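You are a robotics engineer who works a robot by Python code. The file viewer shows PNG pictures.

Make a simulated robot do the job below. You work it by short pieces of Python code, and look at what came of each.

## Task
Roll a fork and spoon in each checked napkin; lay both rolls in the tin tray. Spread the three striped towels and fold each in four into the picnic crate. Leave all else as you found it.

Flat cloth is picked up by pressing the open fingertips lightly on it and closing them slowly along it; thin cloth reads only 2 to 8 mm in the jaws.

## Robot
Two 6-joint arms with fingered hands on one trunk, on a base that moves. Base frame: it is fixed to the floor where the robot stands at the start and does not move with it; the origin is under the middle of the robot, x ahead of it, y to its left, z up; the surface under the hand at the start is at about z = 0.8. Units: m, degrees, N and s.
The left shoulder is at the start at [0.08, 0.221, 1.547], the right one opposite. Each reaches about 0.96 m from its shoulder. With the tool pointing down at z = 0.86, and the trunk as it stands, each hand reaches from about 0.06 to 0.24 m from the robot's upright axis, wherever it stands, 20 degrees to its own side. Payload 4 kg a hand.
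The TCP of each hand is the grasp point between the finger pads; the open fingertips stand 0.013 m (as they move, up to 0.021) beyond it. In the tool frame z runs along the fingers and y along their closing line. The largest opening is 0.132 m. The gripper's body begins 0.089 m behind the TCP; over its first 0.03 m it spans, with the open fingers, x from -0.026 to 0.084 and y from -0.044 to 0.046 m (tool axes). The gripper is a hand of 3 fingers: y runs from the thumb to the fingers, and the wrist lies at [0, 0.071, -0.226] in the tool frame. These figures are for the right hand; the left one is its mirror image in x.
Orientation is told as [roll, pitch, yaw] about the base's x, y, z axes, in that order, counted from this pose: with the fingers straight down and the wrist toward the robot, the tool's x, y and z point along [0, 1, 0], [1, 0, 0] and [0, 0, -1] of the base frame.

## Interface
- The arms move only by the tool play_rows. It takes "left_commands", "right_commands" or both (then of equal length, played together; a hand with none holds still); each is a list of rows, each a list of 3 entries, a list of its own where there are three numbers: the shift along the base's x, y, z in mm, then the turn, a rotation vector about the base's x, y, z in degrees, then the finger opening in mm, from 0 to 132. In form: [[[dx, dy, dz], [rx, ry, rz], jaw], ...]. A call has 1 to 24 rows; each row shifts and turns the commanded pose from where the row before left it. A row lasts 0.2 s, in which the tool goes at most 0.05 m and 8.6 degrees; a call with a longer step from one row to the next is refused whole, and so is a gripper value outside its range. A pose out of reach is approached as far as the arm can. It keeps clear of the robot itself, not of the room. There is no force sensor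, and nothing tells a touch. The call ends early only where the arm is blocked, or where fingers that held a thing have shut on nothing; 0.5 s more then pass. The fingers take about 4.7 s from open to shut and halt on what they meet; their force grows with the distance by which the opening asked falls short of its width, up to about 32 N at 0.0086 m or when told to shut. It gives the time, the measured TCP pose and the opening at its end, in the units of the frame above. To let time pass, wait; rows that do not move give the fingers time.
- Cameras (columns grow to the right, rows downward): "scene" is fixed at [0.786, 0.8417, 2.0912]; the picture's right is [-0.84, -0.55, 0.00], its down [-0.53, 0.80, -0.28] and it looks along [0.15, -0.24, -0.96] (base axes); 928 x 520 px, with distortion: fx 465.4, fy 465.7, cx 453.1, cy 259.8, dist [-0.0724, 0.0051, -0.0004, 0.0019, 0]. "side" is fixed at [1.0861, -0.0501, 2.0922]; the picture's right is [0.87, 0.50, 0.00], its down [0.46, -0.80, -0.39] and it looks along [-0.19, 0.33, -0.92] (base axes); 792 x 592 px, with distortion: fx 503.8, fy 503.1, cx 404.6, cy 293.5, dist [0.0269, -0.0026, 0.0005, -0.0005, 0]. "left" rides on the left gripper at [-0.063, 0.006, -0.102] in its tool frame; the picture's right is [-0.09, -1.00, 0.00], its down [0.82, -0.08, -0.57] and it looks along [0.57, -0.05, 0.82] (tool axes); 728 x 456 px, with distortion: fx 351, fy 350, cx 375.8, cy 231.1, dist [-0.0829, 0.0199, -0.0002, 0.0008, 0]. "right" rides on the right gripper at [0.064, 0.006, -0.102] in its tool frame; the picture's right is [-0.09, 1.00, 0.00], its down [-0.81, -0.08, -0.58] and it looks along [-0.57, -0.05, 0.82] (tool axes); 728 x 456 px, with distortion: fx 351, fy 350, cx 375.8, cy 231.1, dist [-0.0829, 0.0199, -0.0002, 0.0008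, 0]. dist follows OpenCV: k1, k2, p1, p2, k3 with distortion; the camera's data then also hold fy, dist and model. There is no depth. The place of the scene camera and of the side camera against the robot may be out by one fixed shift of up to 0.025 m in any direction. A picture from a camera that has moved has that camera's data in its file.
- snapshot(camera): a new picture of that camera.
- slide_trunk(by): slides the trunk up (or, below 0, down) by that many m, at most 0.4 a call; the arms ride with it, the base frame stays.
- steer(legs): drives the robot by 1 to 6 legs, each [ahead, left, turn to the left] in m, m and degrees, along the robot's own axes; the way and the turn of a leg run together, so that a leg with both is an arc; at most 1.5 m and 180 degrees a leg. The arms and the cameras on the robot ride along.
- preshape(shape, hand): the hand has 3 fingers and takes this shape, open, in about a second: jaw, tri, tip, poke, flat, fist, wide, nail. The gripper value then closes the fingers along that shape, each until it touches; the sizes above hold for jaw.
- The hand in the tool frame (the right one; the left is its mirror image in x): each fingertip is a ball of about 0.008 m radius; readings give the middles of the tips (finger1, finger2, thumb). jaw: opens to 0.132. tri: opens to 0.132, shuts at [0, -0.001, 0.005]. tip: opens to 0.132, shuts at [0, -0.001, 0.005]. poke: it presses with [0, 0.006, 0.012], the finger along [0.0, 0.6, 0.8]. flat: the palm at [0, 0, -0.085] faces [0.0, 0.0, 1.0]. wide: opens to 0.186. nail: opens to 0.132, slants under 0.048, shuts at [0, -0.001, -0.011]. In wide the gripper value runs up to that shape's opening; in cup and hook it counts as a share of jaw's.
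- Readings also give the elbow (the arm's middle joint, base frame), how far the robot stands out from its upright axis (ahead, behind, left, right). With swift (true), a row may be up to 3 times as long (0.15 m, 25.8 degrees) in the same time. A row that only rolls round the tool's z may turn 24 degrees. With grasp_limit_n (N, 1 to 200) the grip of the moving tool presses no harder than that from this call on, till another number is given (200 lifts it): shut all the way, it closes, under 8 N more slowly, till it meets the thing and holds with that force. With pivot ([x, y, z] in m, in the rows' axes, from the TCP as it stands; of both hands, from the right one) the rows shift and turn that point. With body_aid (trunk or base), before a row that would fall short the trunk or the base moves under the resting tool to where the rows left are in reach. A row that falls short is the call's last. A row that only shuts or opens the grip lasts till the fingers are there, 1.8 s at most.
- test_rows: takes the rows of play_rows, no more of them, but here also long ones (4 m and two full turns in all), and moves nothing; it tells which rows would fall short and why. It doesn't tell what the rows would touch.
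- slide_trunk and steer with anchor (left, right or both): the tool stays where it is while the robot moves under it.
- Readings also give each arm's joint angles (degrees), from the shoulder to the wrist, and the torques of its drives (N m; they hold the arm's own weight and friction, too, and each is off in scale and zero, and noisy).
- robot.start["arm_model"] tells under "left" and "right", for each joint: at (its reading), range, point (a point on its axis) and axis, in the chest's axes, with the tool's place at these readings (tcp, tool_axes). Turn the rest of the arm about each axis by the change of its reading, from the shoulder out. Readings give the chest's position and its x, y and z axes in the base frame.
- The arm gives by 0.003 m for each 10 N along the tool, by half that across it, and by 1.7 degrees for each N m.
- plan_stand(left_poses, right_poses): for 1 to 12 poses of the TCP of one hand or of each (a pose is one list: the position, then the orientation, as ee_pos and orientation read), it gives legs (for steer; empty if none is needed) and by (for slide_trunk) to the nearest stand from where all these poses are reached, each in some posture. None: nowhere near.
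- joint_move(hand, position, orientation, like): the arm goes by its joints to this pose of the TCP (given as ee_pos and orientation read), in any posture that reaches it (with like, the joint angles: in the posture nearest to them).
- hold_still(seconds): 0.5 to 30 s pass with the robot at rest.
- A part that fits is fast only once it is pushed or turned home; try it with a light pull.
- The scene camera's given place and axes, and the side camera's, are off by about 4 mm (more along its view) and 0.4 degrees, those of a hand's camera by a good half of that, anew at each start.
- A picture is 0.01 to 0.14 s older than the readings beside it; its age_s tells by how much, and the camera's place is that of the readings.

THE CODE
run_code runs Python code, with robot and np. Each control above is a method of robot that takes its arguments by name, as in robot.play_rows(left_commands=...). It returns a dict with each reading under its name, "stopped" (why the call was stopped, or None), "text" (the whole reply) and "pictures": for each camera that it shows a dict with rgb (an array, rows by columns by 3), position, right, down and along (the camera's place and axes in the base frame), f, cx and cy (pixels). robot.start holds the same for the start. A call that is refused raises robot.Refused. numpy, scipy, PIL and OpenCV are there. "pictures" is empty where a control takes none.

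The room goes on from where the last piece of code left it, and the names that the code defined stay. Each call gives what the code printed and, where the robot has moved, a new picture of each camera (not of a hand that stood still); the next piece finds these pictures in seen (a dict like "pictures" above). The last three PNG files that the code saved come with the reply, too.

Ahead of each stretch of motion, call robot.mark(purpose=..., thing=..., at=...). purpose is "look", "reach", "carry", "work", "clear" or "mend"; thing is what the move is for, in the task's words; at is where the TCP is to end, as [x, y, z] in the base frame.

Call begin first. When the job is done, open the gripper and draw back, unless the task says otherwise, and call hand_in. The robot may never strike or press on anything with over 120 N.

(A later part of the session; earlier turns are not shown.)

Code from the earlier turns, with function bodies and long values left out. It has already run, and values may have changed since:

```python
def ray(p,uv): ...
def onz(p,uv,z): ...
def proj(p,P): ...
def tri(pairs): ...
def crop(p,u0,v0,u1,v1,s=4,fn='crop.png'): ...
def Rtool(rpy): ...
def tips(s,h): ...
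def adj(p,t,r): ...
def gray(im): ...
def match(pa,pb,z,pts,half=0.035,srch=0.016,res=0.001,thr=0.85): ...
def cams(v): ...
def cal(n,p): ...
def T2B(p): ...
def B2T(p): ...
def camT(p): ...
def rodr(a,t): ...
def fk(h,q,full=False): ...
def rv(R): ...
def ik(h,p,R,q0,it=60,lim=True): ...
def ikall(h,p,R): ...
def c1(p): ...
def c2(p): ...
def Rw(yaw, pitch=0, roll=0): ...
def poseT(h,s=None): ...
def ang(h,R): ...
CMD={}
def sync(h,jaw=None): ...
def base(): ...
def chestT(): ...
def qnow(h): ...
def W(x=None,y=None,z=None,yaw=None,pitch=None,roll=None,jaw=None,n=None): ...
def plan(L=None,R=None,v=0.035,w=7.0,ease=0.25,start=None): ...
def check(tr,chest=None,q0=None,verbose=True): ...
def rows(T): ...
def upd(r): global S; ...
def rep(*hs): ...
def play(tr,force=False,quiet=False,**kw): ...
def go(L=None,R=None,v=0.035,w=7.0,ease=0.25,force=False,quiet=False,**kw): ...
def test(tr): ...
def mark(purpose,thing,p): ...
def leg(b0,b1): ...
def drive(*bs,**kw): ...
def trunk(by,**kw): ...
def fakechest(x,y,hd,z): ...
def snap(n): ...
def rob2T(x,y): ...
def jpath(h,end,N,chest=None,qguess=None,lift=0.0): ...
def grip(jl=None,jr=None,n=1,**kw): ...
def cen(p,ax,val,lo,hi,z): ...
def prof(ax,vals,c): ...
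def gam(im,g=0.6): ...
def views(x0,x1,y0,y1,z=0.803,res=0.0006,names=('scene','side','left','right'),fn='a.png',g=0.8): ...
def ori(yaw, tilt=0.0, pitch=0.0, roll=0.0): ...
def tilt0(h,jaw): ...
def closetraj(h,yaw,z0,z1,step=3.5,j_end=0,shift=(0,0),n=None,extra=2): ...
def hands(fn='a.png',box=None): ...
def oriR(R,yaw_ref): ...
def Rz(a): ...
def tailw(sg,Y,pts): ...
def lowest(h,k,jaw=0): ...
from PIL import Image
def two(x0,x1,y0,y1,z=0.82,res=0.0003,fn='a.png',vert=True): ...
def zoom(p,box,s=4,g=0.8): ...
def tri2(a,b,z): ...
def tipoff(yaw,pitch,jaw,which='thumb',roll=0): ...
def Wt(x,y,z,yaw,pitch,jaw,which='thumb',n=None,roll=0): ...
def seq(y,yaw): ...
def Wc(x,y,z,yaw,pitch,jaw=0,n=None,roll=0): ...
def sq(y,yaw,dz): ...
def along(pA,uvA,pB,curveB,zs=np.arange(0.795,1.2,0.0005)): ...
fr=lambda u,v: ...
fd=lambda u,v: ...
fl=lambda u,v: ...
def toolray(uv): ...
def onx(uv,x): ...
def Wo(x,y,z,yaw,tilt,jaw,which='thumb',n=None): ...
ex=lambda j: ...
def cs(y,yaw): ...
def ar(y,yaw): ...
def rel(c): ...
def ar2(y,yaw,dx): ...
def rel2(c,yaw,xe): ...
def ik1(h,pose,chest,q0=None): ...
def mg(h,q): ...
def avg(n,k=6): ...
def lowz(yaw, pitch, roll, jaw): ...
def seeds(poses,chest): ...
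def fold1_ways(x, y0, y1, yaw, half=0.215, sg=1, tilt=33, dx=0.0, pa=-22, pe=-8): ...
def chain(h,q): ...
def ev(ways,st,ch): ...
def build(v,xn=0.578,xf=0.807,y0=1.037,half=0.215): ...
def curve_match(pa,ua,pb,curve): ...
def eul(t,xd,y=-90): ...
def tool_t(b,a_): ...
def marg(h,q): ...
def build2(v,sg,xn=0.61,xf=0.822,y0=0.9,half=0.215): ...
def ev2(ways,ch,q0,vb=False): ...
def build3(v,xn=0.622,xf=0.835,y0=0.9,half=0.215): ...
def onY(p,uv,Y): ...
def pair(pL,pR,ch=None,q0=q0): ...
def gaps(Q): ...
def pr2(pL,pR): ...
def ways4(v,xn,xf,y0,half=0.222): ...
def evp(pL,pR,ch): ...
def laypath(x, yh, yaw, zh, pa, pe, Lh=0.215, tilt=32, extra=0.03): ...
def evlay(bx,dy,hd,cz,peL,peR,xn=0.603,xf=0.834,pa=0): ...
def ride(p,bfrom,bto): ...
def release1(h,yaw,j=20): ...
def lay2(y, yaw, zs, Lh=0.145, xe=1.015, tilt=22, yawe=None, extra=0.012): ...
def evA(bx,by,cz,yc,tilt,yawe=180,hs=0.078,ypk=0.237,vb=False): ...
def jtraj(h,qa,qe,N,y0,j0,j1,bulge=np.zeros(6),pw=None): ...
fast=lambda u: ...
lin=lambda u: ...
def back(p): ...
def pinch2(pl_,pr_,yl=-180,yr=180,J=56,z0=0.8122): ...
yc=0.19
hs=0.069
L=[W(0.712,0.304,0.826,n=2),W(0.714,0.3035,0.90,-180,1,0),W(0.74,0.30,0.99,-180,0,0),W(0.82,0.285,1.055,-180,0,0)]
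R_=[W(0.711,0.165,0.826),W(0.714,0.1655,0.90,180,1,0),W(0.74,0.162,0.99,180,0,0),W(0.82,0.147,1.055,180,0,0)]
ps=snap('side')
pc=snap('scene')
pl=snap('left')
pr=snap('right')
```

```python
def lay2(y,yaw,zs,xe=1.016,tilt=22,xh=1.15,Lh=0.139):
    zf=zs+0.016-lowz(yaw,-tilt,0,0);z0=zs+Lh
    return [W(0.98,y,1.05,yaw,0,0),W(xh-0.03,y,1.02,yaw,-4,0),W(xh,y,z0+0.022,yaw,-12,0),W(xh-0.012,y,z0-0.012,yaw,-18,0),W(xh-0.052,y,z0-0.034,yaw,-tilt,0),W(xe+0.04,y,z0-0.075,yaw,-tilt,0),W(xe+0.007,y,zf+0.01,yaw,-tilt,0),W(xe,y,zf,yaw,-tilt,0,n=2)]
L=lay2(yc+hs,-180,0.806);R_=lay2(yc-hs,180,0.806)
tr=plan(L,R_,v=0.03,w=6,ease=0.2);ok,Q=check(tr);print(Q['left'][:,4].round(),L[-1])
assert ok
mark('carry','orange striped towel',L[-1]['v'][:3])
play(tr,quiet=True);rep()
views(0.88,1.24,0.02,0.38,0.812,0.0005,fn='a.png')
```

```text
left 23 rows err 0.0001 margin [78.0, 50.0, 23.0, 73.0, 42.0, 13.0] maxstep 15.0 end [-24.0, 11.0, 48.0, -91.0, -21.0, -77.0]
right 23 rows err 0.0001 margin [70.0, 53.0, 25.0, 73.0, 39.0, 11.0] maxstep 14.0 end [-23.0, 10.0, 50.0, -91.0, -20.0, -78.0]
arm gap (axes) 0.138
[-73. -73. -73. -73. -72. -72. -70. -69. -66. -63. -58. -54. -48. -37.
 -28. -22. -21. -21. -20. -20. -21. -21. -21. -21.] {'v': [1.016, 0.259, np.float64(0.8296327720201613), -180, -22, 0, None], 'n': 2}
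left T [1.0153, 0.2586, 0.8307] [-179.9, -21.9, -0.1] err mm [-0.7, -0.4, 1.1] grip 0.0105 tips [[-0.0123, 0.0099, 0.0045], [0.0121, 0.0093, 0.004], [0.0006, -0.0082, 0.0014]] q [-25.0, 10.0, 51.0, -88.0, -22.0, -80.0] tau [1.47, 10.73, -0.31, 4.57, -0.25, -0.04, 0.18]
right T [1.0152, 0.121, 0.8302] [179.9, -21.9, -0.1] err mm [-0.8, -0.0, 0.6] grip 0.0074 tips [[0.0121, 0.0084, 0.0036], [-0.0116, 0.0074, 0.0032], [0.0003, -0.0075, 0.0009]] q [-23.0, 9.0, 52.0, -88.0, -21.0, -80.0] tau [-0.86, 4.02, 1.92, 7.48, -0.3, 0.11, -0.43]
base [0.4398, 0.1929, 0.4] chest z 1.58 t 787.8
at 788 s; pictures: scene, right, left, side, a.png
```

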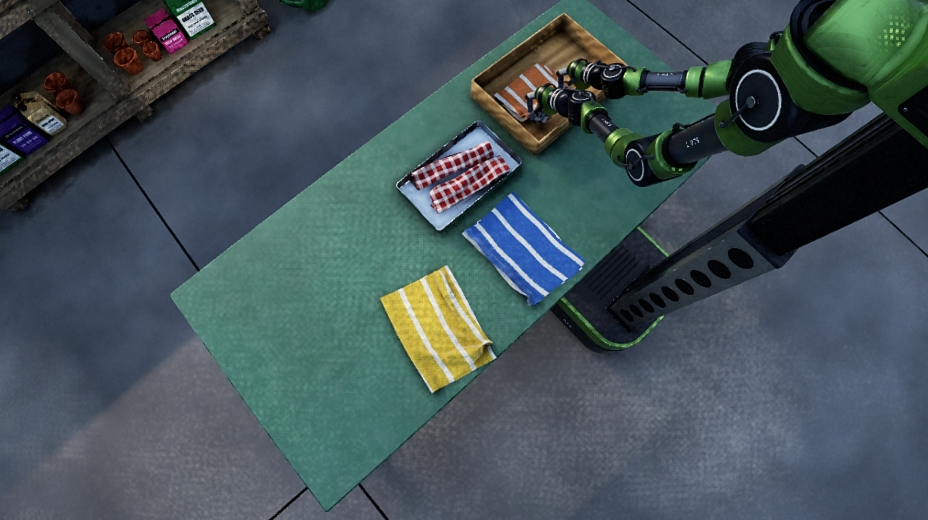

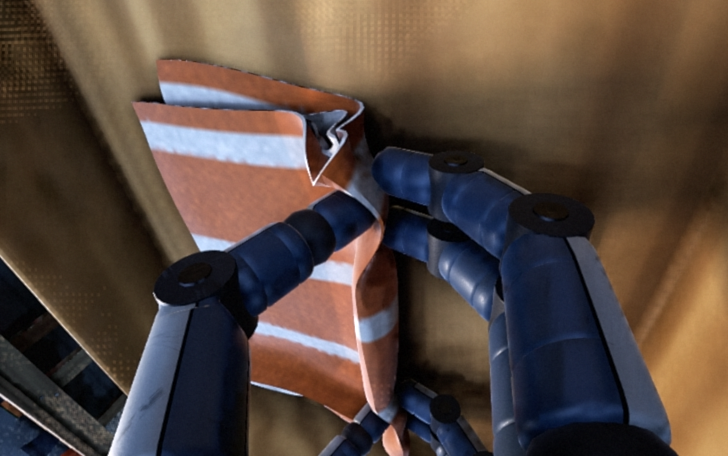

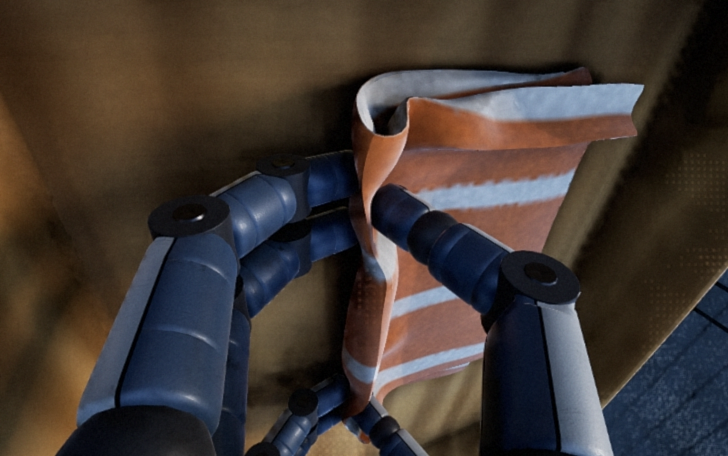

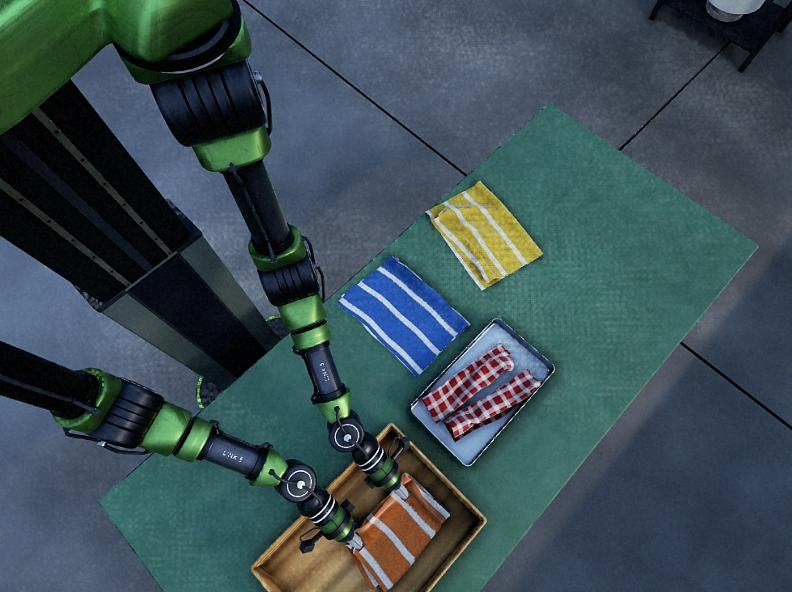

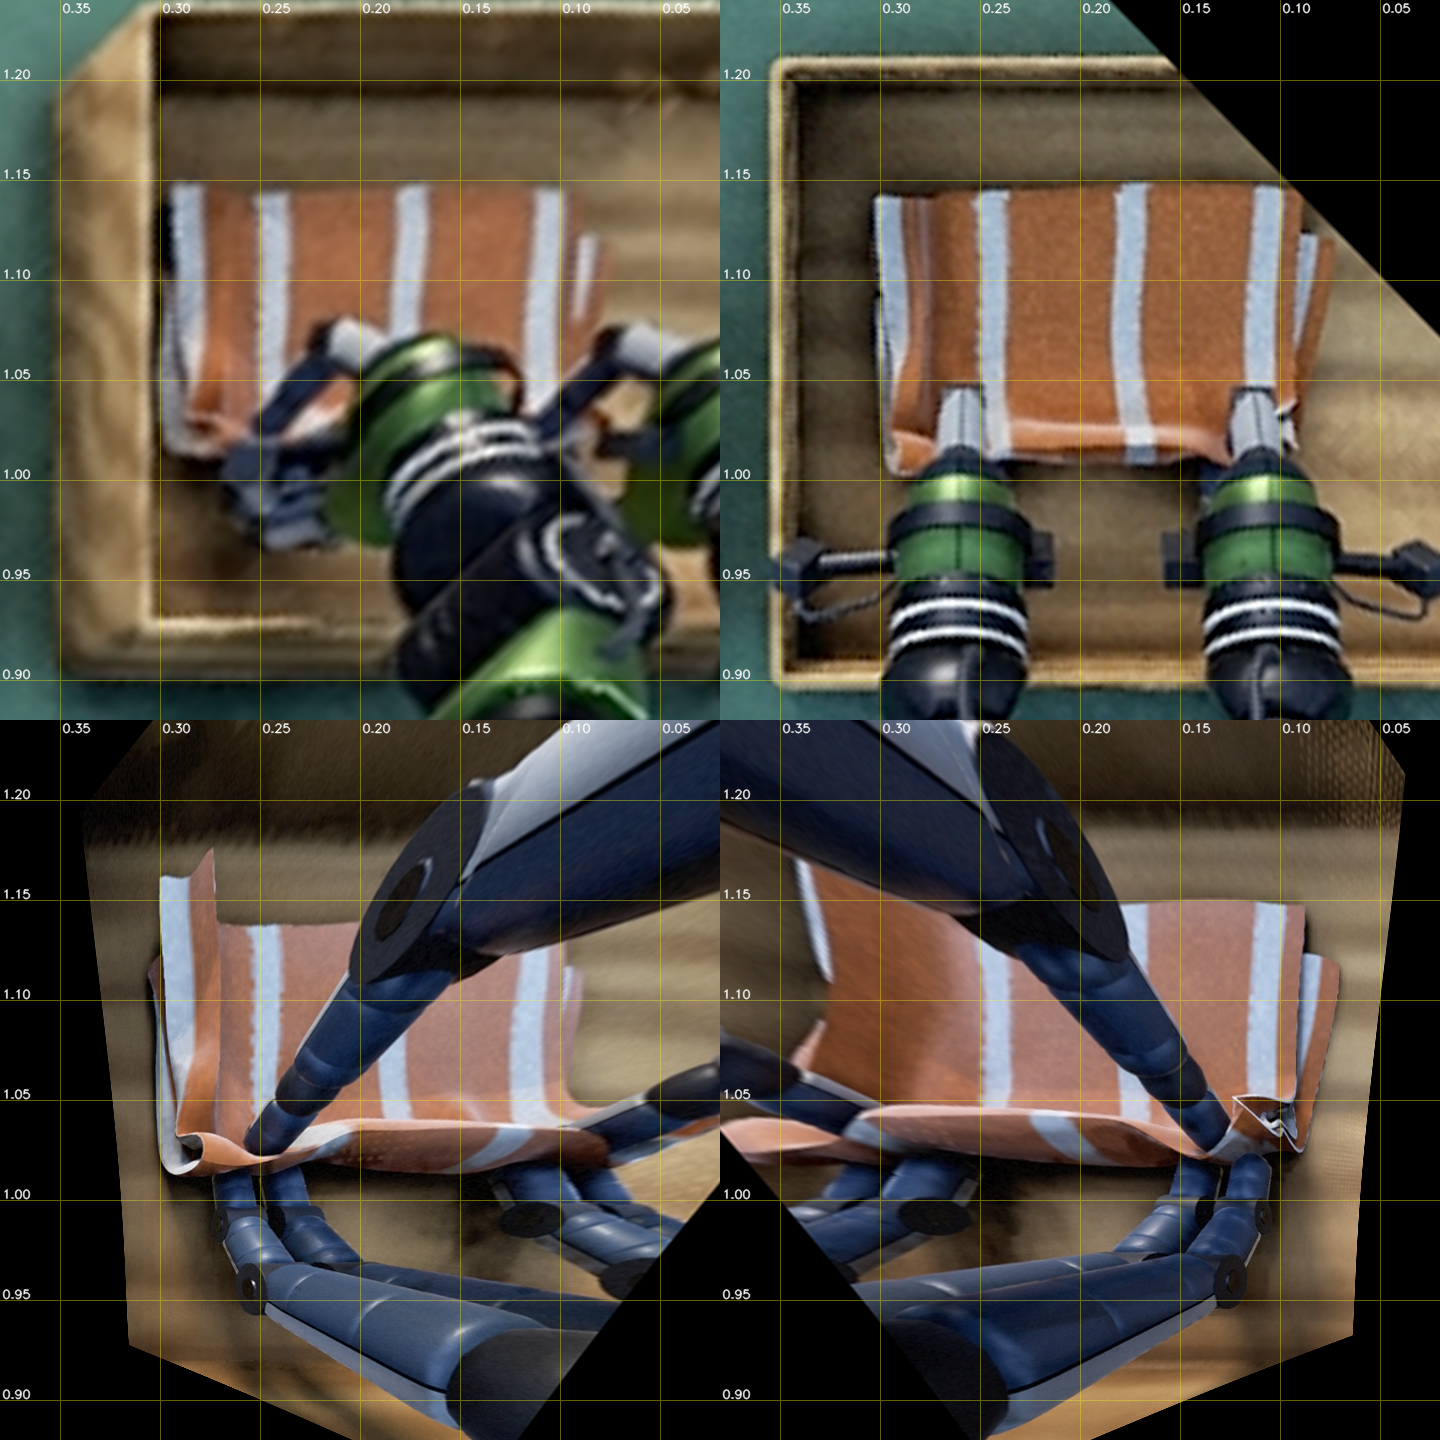

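```python
def release2(h,zs,xs=0.987):
    c=CMD[h];yaw=c[3];z=zs+0.0135-lowz(yaw,c[4],0,18)
    return [W(c[0]-0.005,c[1],z,jaw=18,n=3),W(c[0]-0.008,jaw=18,n=1),W(xs,c[1],z-0.001,yaw,-10,0,n=3),W(xs+0.002,c[1],z+0.03,yaw,-6,0,18),W(0.98,c[1],0.925,yaw,-2,0,26)]
by=base()[1]
L=release2('left',0.806)+[W(0.82,by+0.071,0.925,-180,0,0,46),W(0.714,by+0.071,0.885,-180,0,0,54)]
R_=release2('right',0.806)+[W(0.82,by-0.071,0.925,180,0,0,46),W(0.714,by-0.071,0.885,180,0,0,54)]
print(L[0],L[2])
tr=plan(L,R_,v=0.038,w=6,ease=0.12);ok,Q=check(tr);assert ok
mark('clear','orange striped towel',L[-1]['v'][:3])
play(tr,quiet=True);rep()
two(0.88,1.24,0.02,0.38,0.815,0.0005,'a.png',False)
```

```text
{'v': [np.float64(1.0110000000000003), np.float64(0.259), np.float64(0.8305042313609045), None, None, None, 18], 'n': 3} {'v': [0.987, np.float64(0.259), np.float64(0.8295042313609045), np.float64(-180.0), -10, 0, None], 'n': 3}
left 18 rows err 0.0001 margin [56.0, 41.0, 43.0, 73.0, 60.0, 23.0] maxstep 18.0 end [-51.0, -25.0, 102.0, -37.0, -55.0, -114.0]
right 18 rows err 0.0001 margin [57.0, 40.0, 42.0, 74.0, 60.0, 21.0] maxstep 18.0 end [-50.0, -26.0, 103.0, -37.0, -55.0, -114.0]
arm gap (axes) 0.138
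left T [0.7133, 0.2644, 0.8861] [-180.0, -0.5, 0.1] err mm [-0.7, 0.5, 1.1] grip 0.053 tips [[-0.0118, 0.0351, 0.0051], [0.0115, 0.034, 0.0049], [0.0006, -0.0355, 0.0034]] q [-52.0, -26.0, 103.0, -38.0, -56.0, -112.0] tau [2.1, -0.19, 0.3, 5.89, -0.23, 0.36, 0.04]
right T [0.7132, 0.122, 0.8862] [180.1, -0.1, 0.0] err mm [-0.8, 0.1, 1.2] grip 0.0534 tips [[0.012, 0.035, 0.0053], [-0.0125, 0.0349, 0.0054], [0.0, -0.036, 0.0043]] q [-50.0, -27.0, 103.0, -38.0, -55.0, -113.0] tau [-1.45, -5.49, 0.84, 8.43, -0.33, 0.3, -0.37]
base [0.4398, 0.1929, 0.4] chest z 1.58 t 792.0
at 792 s; pictures: scene, right, left, side, a.png
```

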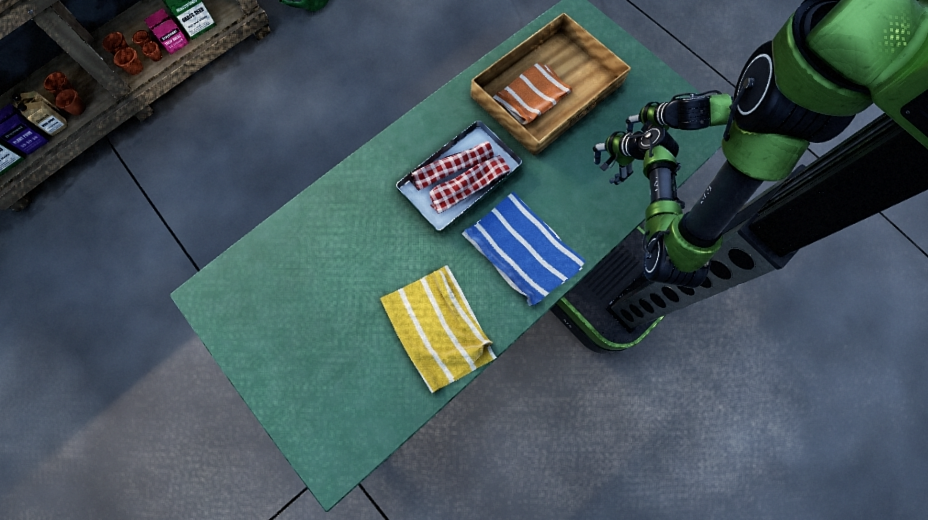

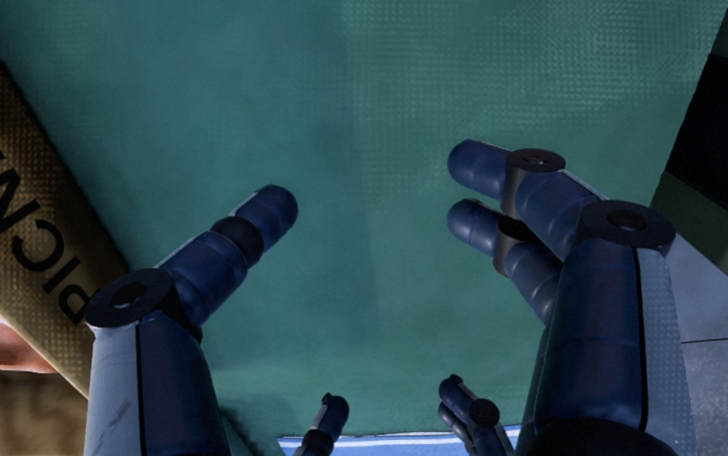

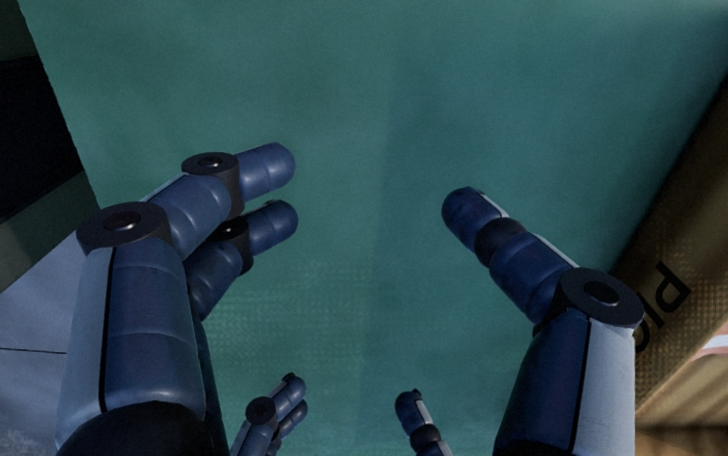

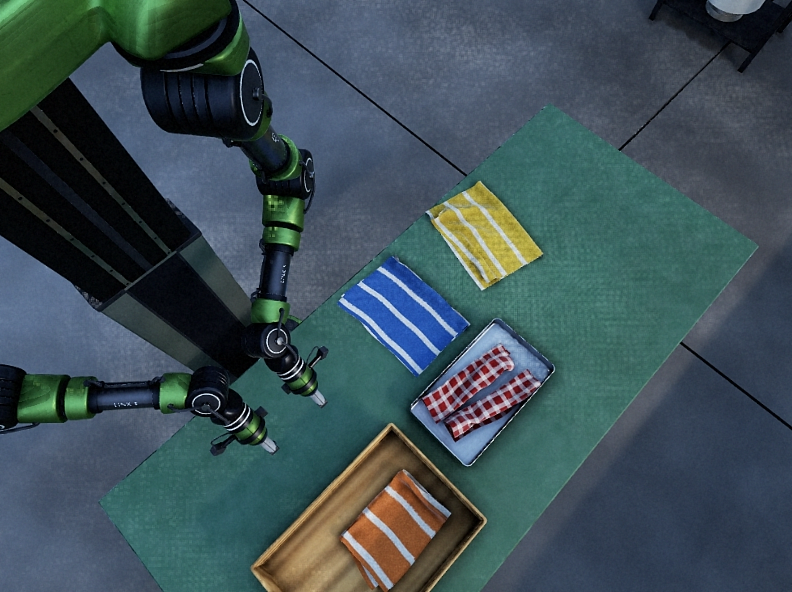

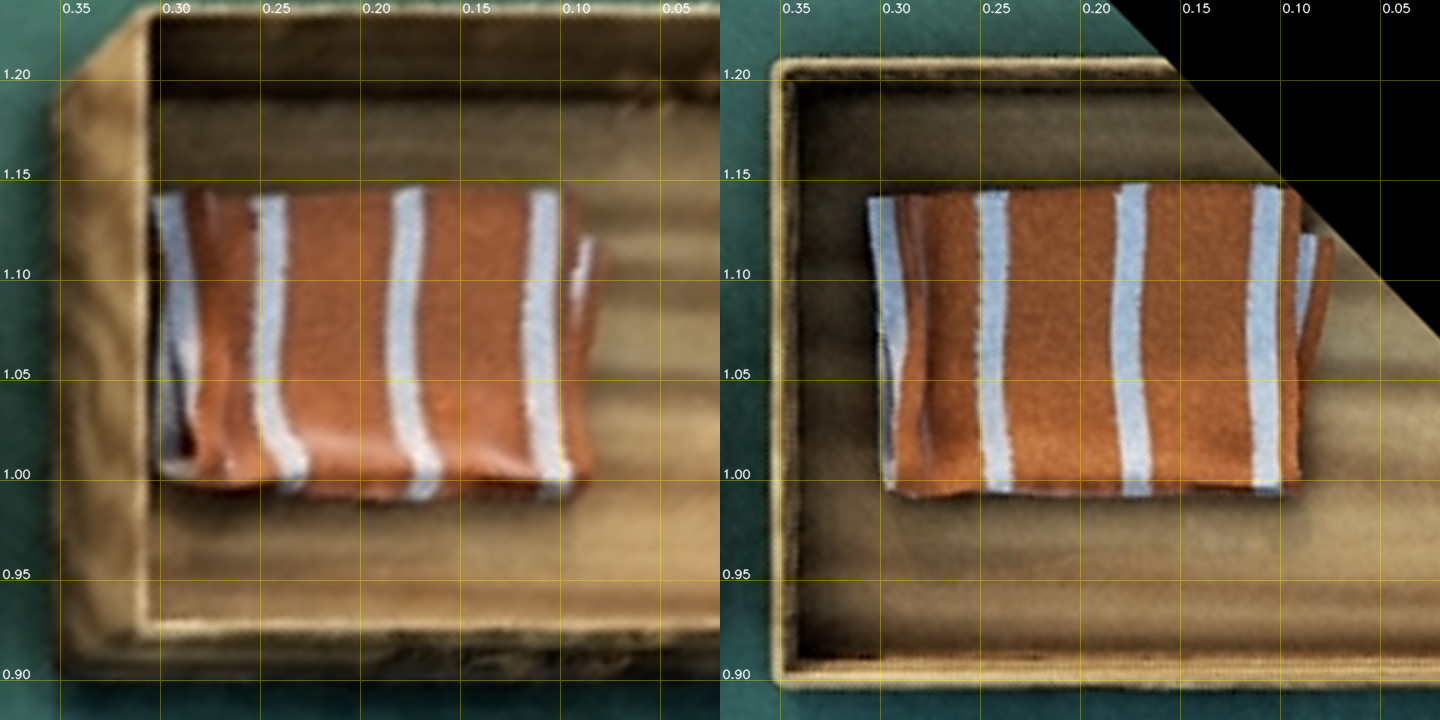

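```python
mark('reach','blue striped towel',[0.719,0.655,0.813])
r=drive((0.44,0.585,0));print(r['stopped']);rep()
views(0.52,0.92,0.41,0.77,0.805,0.0005,fn='a.png')
```

```text
None
left T [0.7135, 0.6688, 0.8865] [-180.0, -0.1, -0.0] err mm [0.0, 0.0, 0.0] grip 0.053 tips [[-0.0118, 0.0351, 0.0051], [0.0115, 0.034, 0.0049], [0.0006, -0.0355, 0.0034]] q [-51.0, -26.0, 103.0, -37.0, -55.0, -113.0] tau [1.87, -0.84, 0.5, 5.74, -0.23, 0.29, 0.06]
right T [0.7133, 0.5268, 0.8861] [180.2, 0.0, 0.1] err mm [0.0, 0.0, 0.0] grip 0.0534 tips [[0.012, 0.035, 0.0053], [-0.0125, 0.0349, 0.0054], [0.0, -0.036, 0.0043]] q [-50.0, -27.0, 103.0, -37.0, -55.0, -114.0] tau [-0.77, -3.59, 0.75, 9.26, -0.26, 0.5, -0.41]
base [0.4383, 0.6022, 0.3] chest z 1.58 t 794.8
at 795 s; pictures: scene, right, left, side, a.png
```

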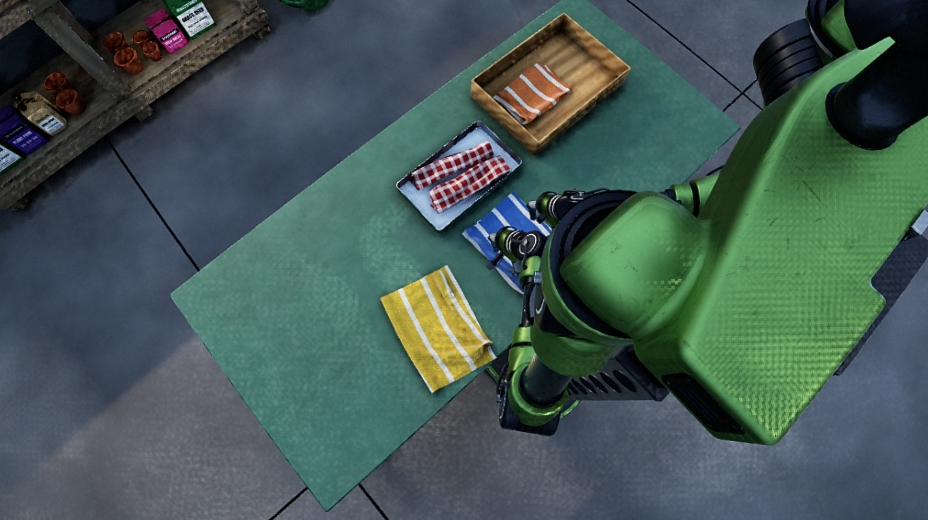

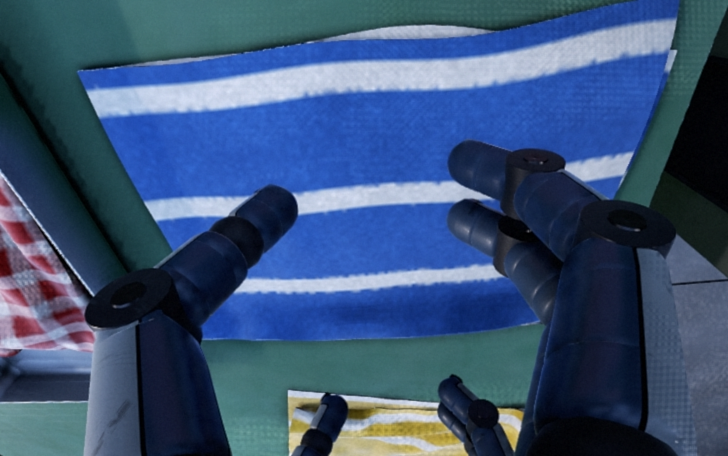

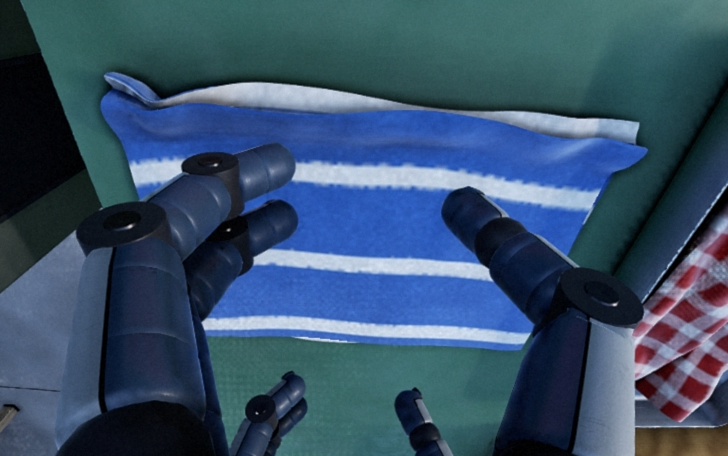

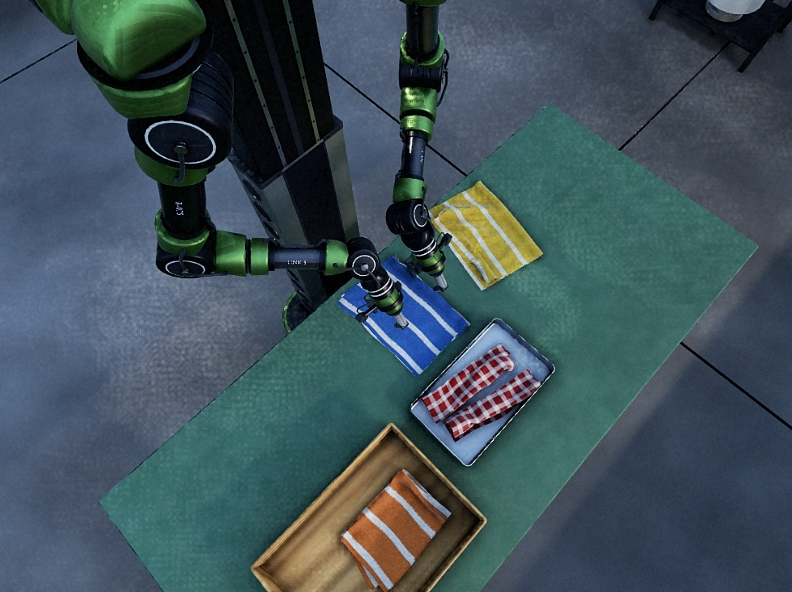

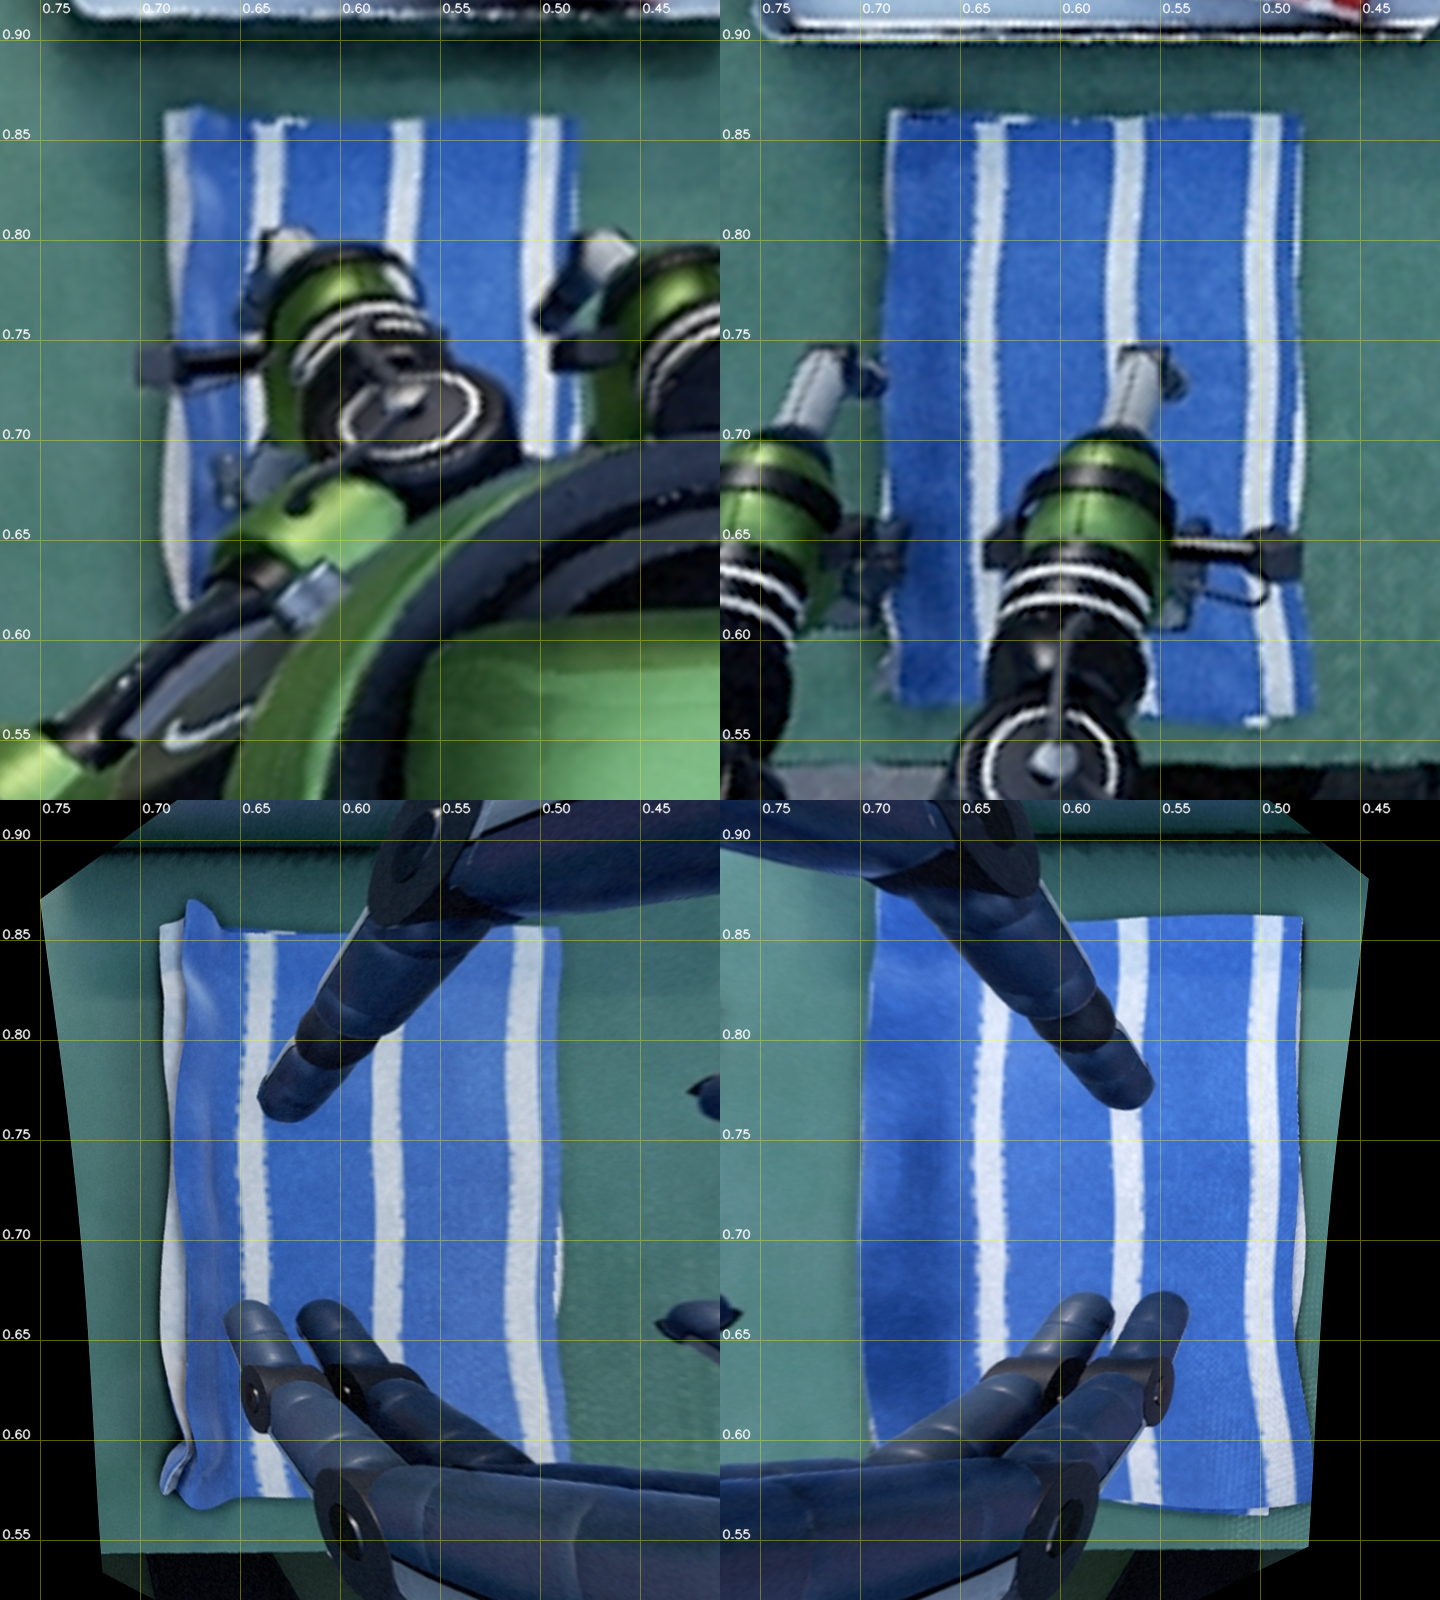

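```python
pinch2((0.7205,0.651),(0.720,0.511))
two(0.52,0.92,0.41,0.77,0.805,0.0005,'a.png',False)
```

```text
left T [0.7213, 0.6526, 0.8151] [-180.0, 1.1, -0.2] err mm [0.8, 1.6, 2.9] grip 0.0542 tips [[-0.0118, 0.0351, 0.0051], [0.0114, 0.0347, 0.0049], [0.0006, -0.0355, 0.0034]] q [-52.0, -18.0, 85.0, -41.0, -48.0, -105.0] tau [0.64, -0.08, 0.02, 2.29, 0.44, 0.31, 0.29]
right T [0.7197, 0.5132, 0.8153] [180.2, 0.1, -0.0] err mm [-0.3, 2.2, 3.1] grip 0.0554 tips [[0.012, 0.0348, 0.0049], [-0.0125, 0.0349, 0.0054], [-0.0003, -0.0373, 0.0044]] q [-45.0, -23.0, 88.0, -42.0, -43.0, -109.0] tau [-0.94, -4.94, 0.71, 6.24, 0.22, 0.32, -0.16]
base [0.4383, 0.6025, 0.3] chest z 1.5802 t 796.5
left T [0.7207, 0.6525, 0.8146] [-180.0, 3.6, -0.1] err mm [0.2, 1.5, 1.4] grip 0.0113 tips [[-0.0118, 0.0095, 0.0031], [0.012, 0.0084, 0.003], [0.0003, -0.0067, 0.0011]] q [-50.0, -18.0, 85.0, -37.0, -48.0, -110.0] tau [1.27, 0.01, -0.1, 4.32, -0.15, 0.02, 0.01]
right T [0.7203, 0.5131, 0.8144] [180.2, 2.5, -0.1] err mm [0.3, 2.1, 1.2] grip 0.0082 tips [[0.0115, 0.0078, 0.0035], [-0.0121, 0.0081, 0.0033], [-0.0007, -0.0051, -0.0001]] q [-44.0, -22.0, 88.0, -38.0, -43.0, -113.0] tau [-0.35, -4.36, 0.78, 6.57, -0.22, 0.11, -0.39]
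base [0.4383, 0.6025, 0.3] chest z 1.5799 t 802.0
at 802 s; pictures: scene, right, left, side, b.png, a.png
```

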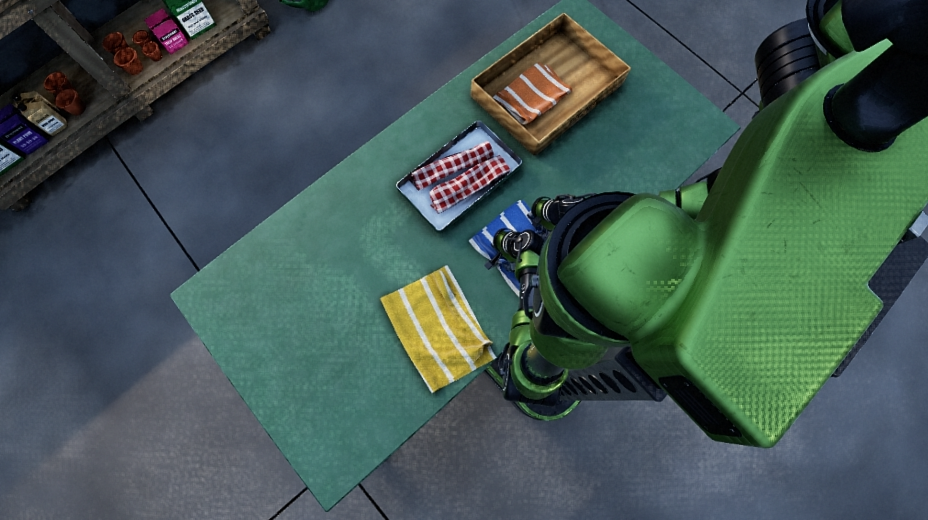

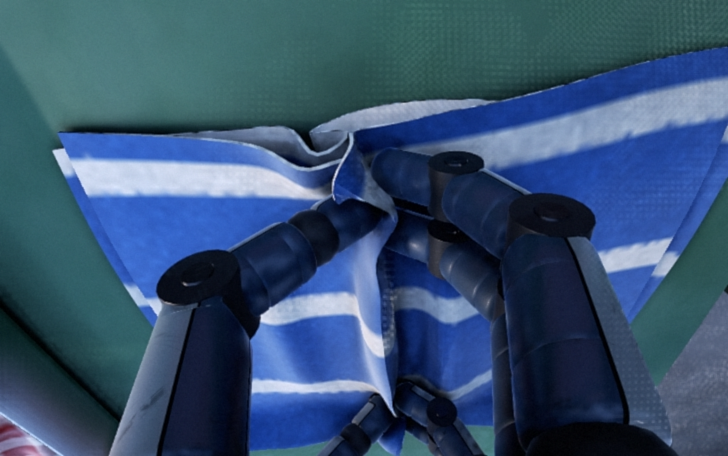

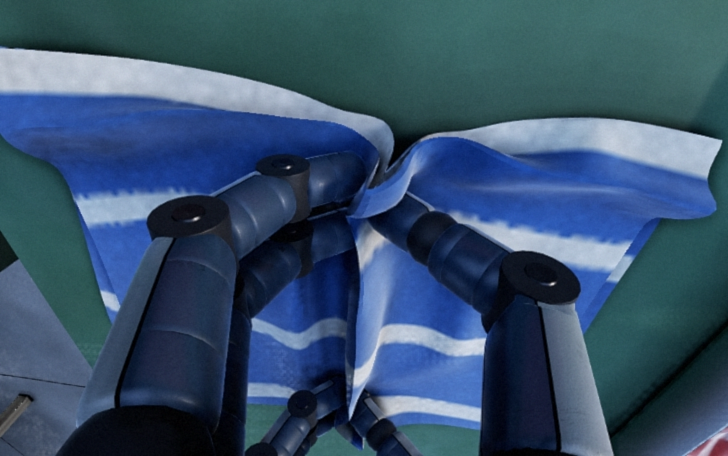

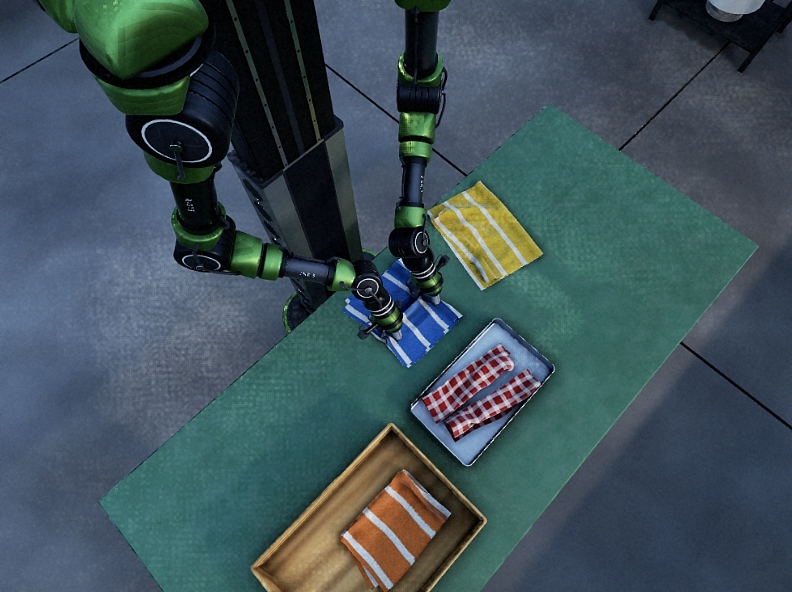

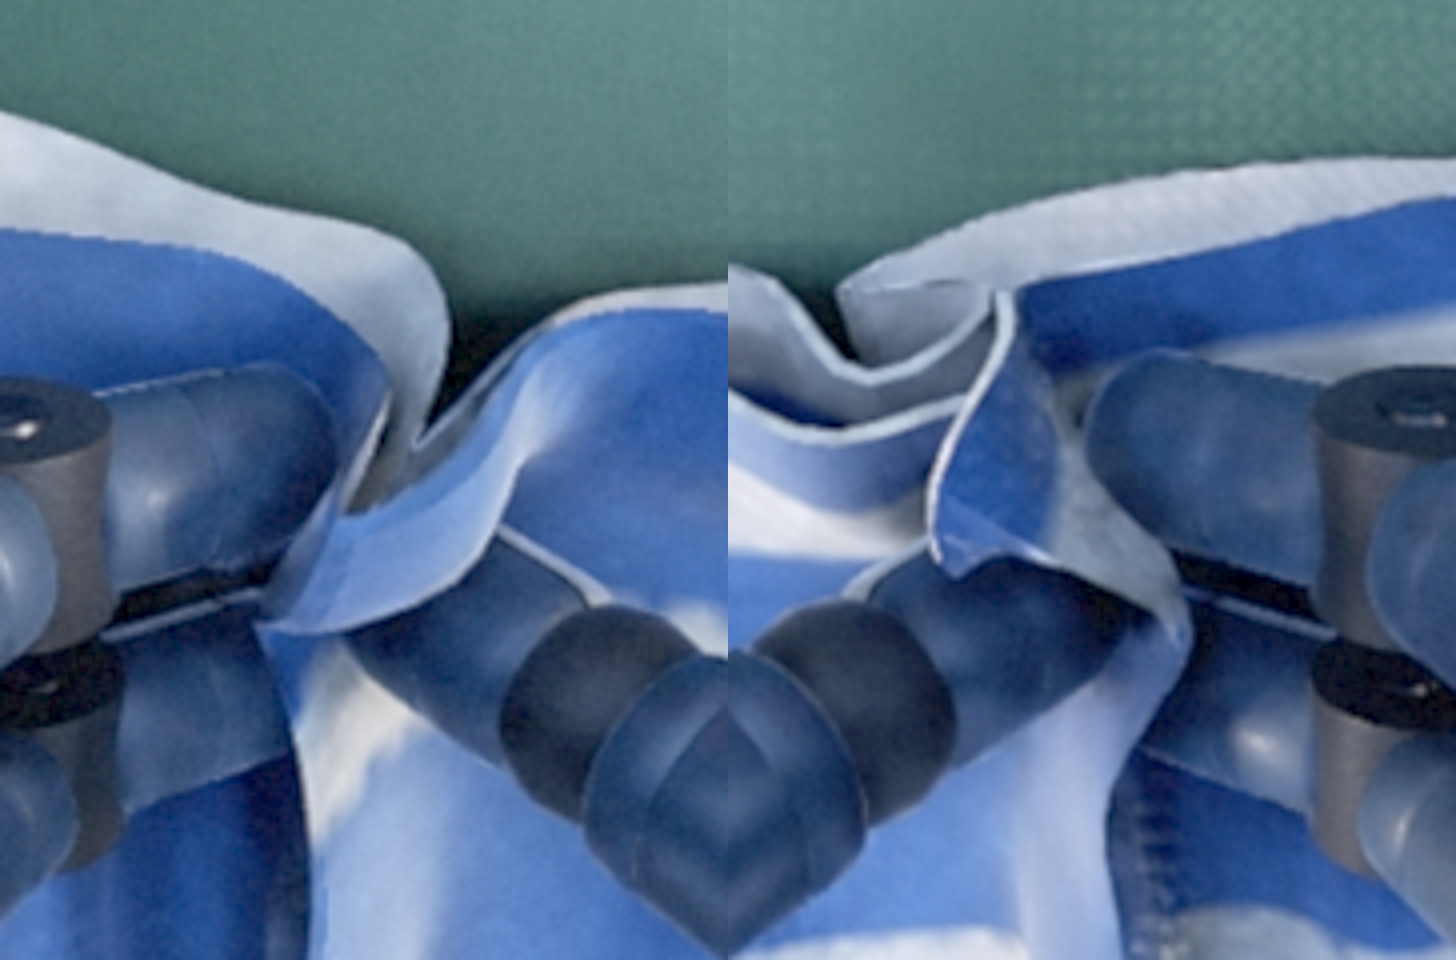

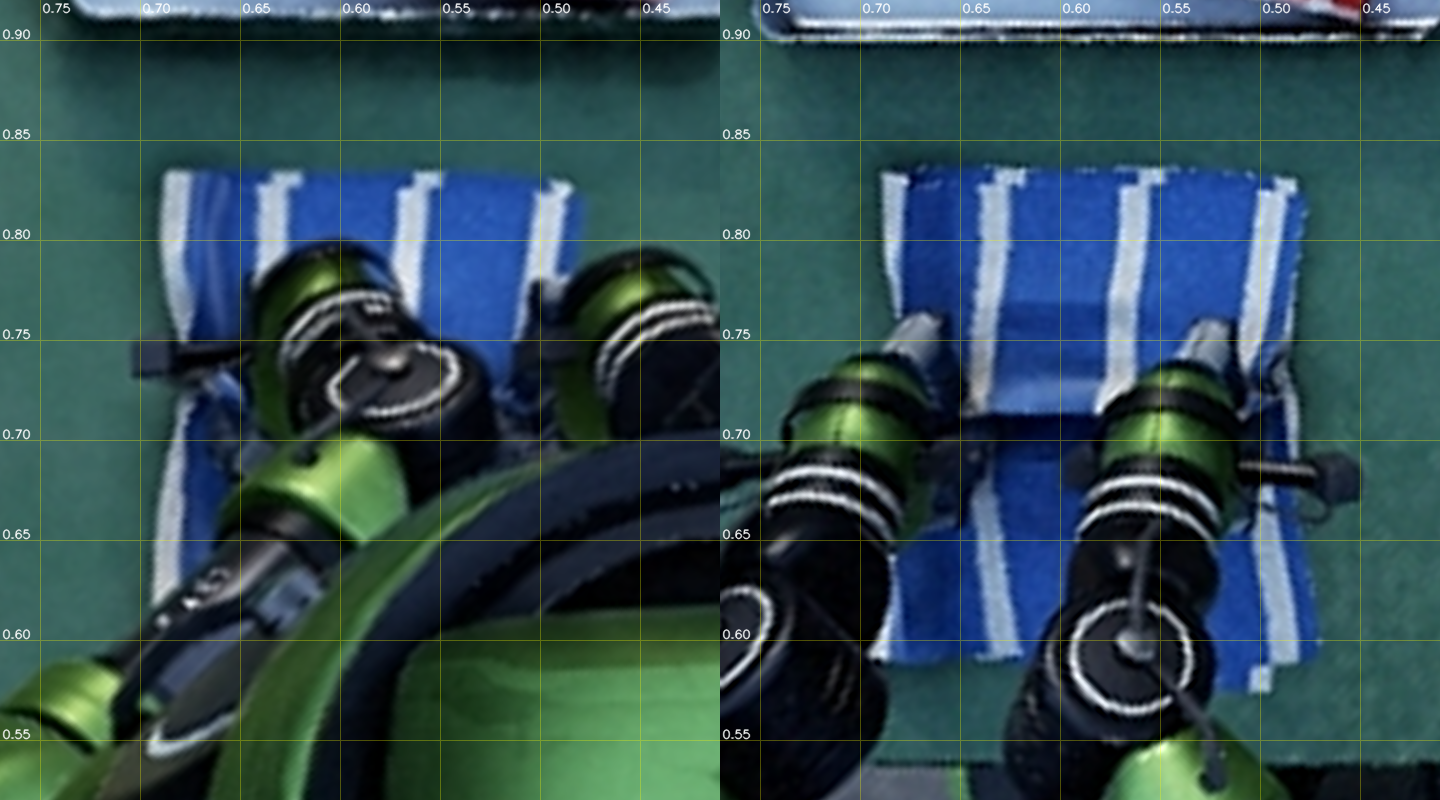

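```python
for h in CMD: CMD[h][6]=0
mark('carry','blue striped towel',[0.82,0.66,1.055])
L=[W(0.721,0.650,0.826,n=2),W(0.723,0.6495,0.885,-180,1,0,n=3)]
R_=[W(0.7205,0.512,0.826),W(0.723,0.5125,0.885,180,1,0)]
go(L,R_,v=0.022,w=6,ease=0.25,quiet=True);rep()
Image.fromarray(np.hstack([zoom(snap('left'),(252,40,494,300),3,0.6),zoom(snap('right'),(232,40,474,300),3,0.6)])).save('b.png')
```

```text
left T [0.7233, 0.6514, 0.8855] [-180.0, 1.0, -0.0] err mm [0.3, 1.9, 0.5] grip 0.0101 tips [[-0.0125, 0.0094, 0.0034], [0.0116, 0.0077, 0.0024], [0.0003, -0.0067, 0.0011]] q [-52.0, -22.0, 101.0, -36.0, -57.0, -114.0] tau [1.14, 0.54, 0.29, 6.14, -0.47, 0.31, 0.24]
right T [0.7231, 0.5146, 0.8856] [180.1, 1.3, -0.0] err mm [0.1, 2.1, 0.6] grip 0.0047 tips [[0.0124, 0.008, 0.0039], [-0.0121, 0.0071, 0.0045], [-0.0003, -0.0047, 0.0008]] q [-44.0, -27.0, 104.0, -34.0, -52.0, -120.0] tau [0.37, -3.97, 1.42, 9.25, -0.34, 0.2, -0.41]
base [0.4383, 0.6025, 0.3] chest z 1.5799 t 803.8
at 804 s; pictures: scene, right, left, side, b.png
```

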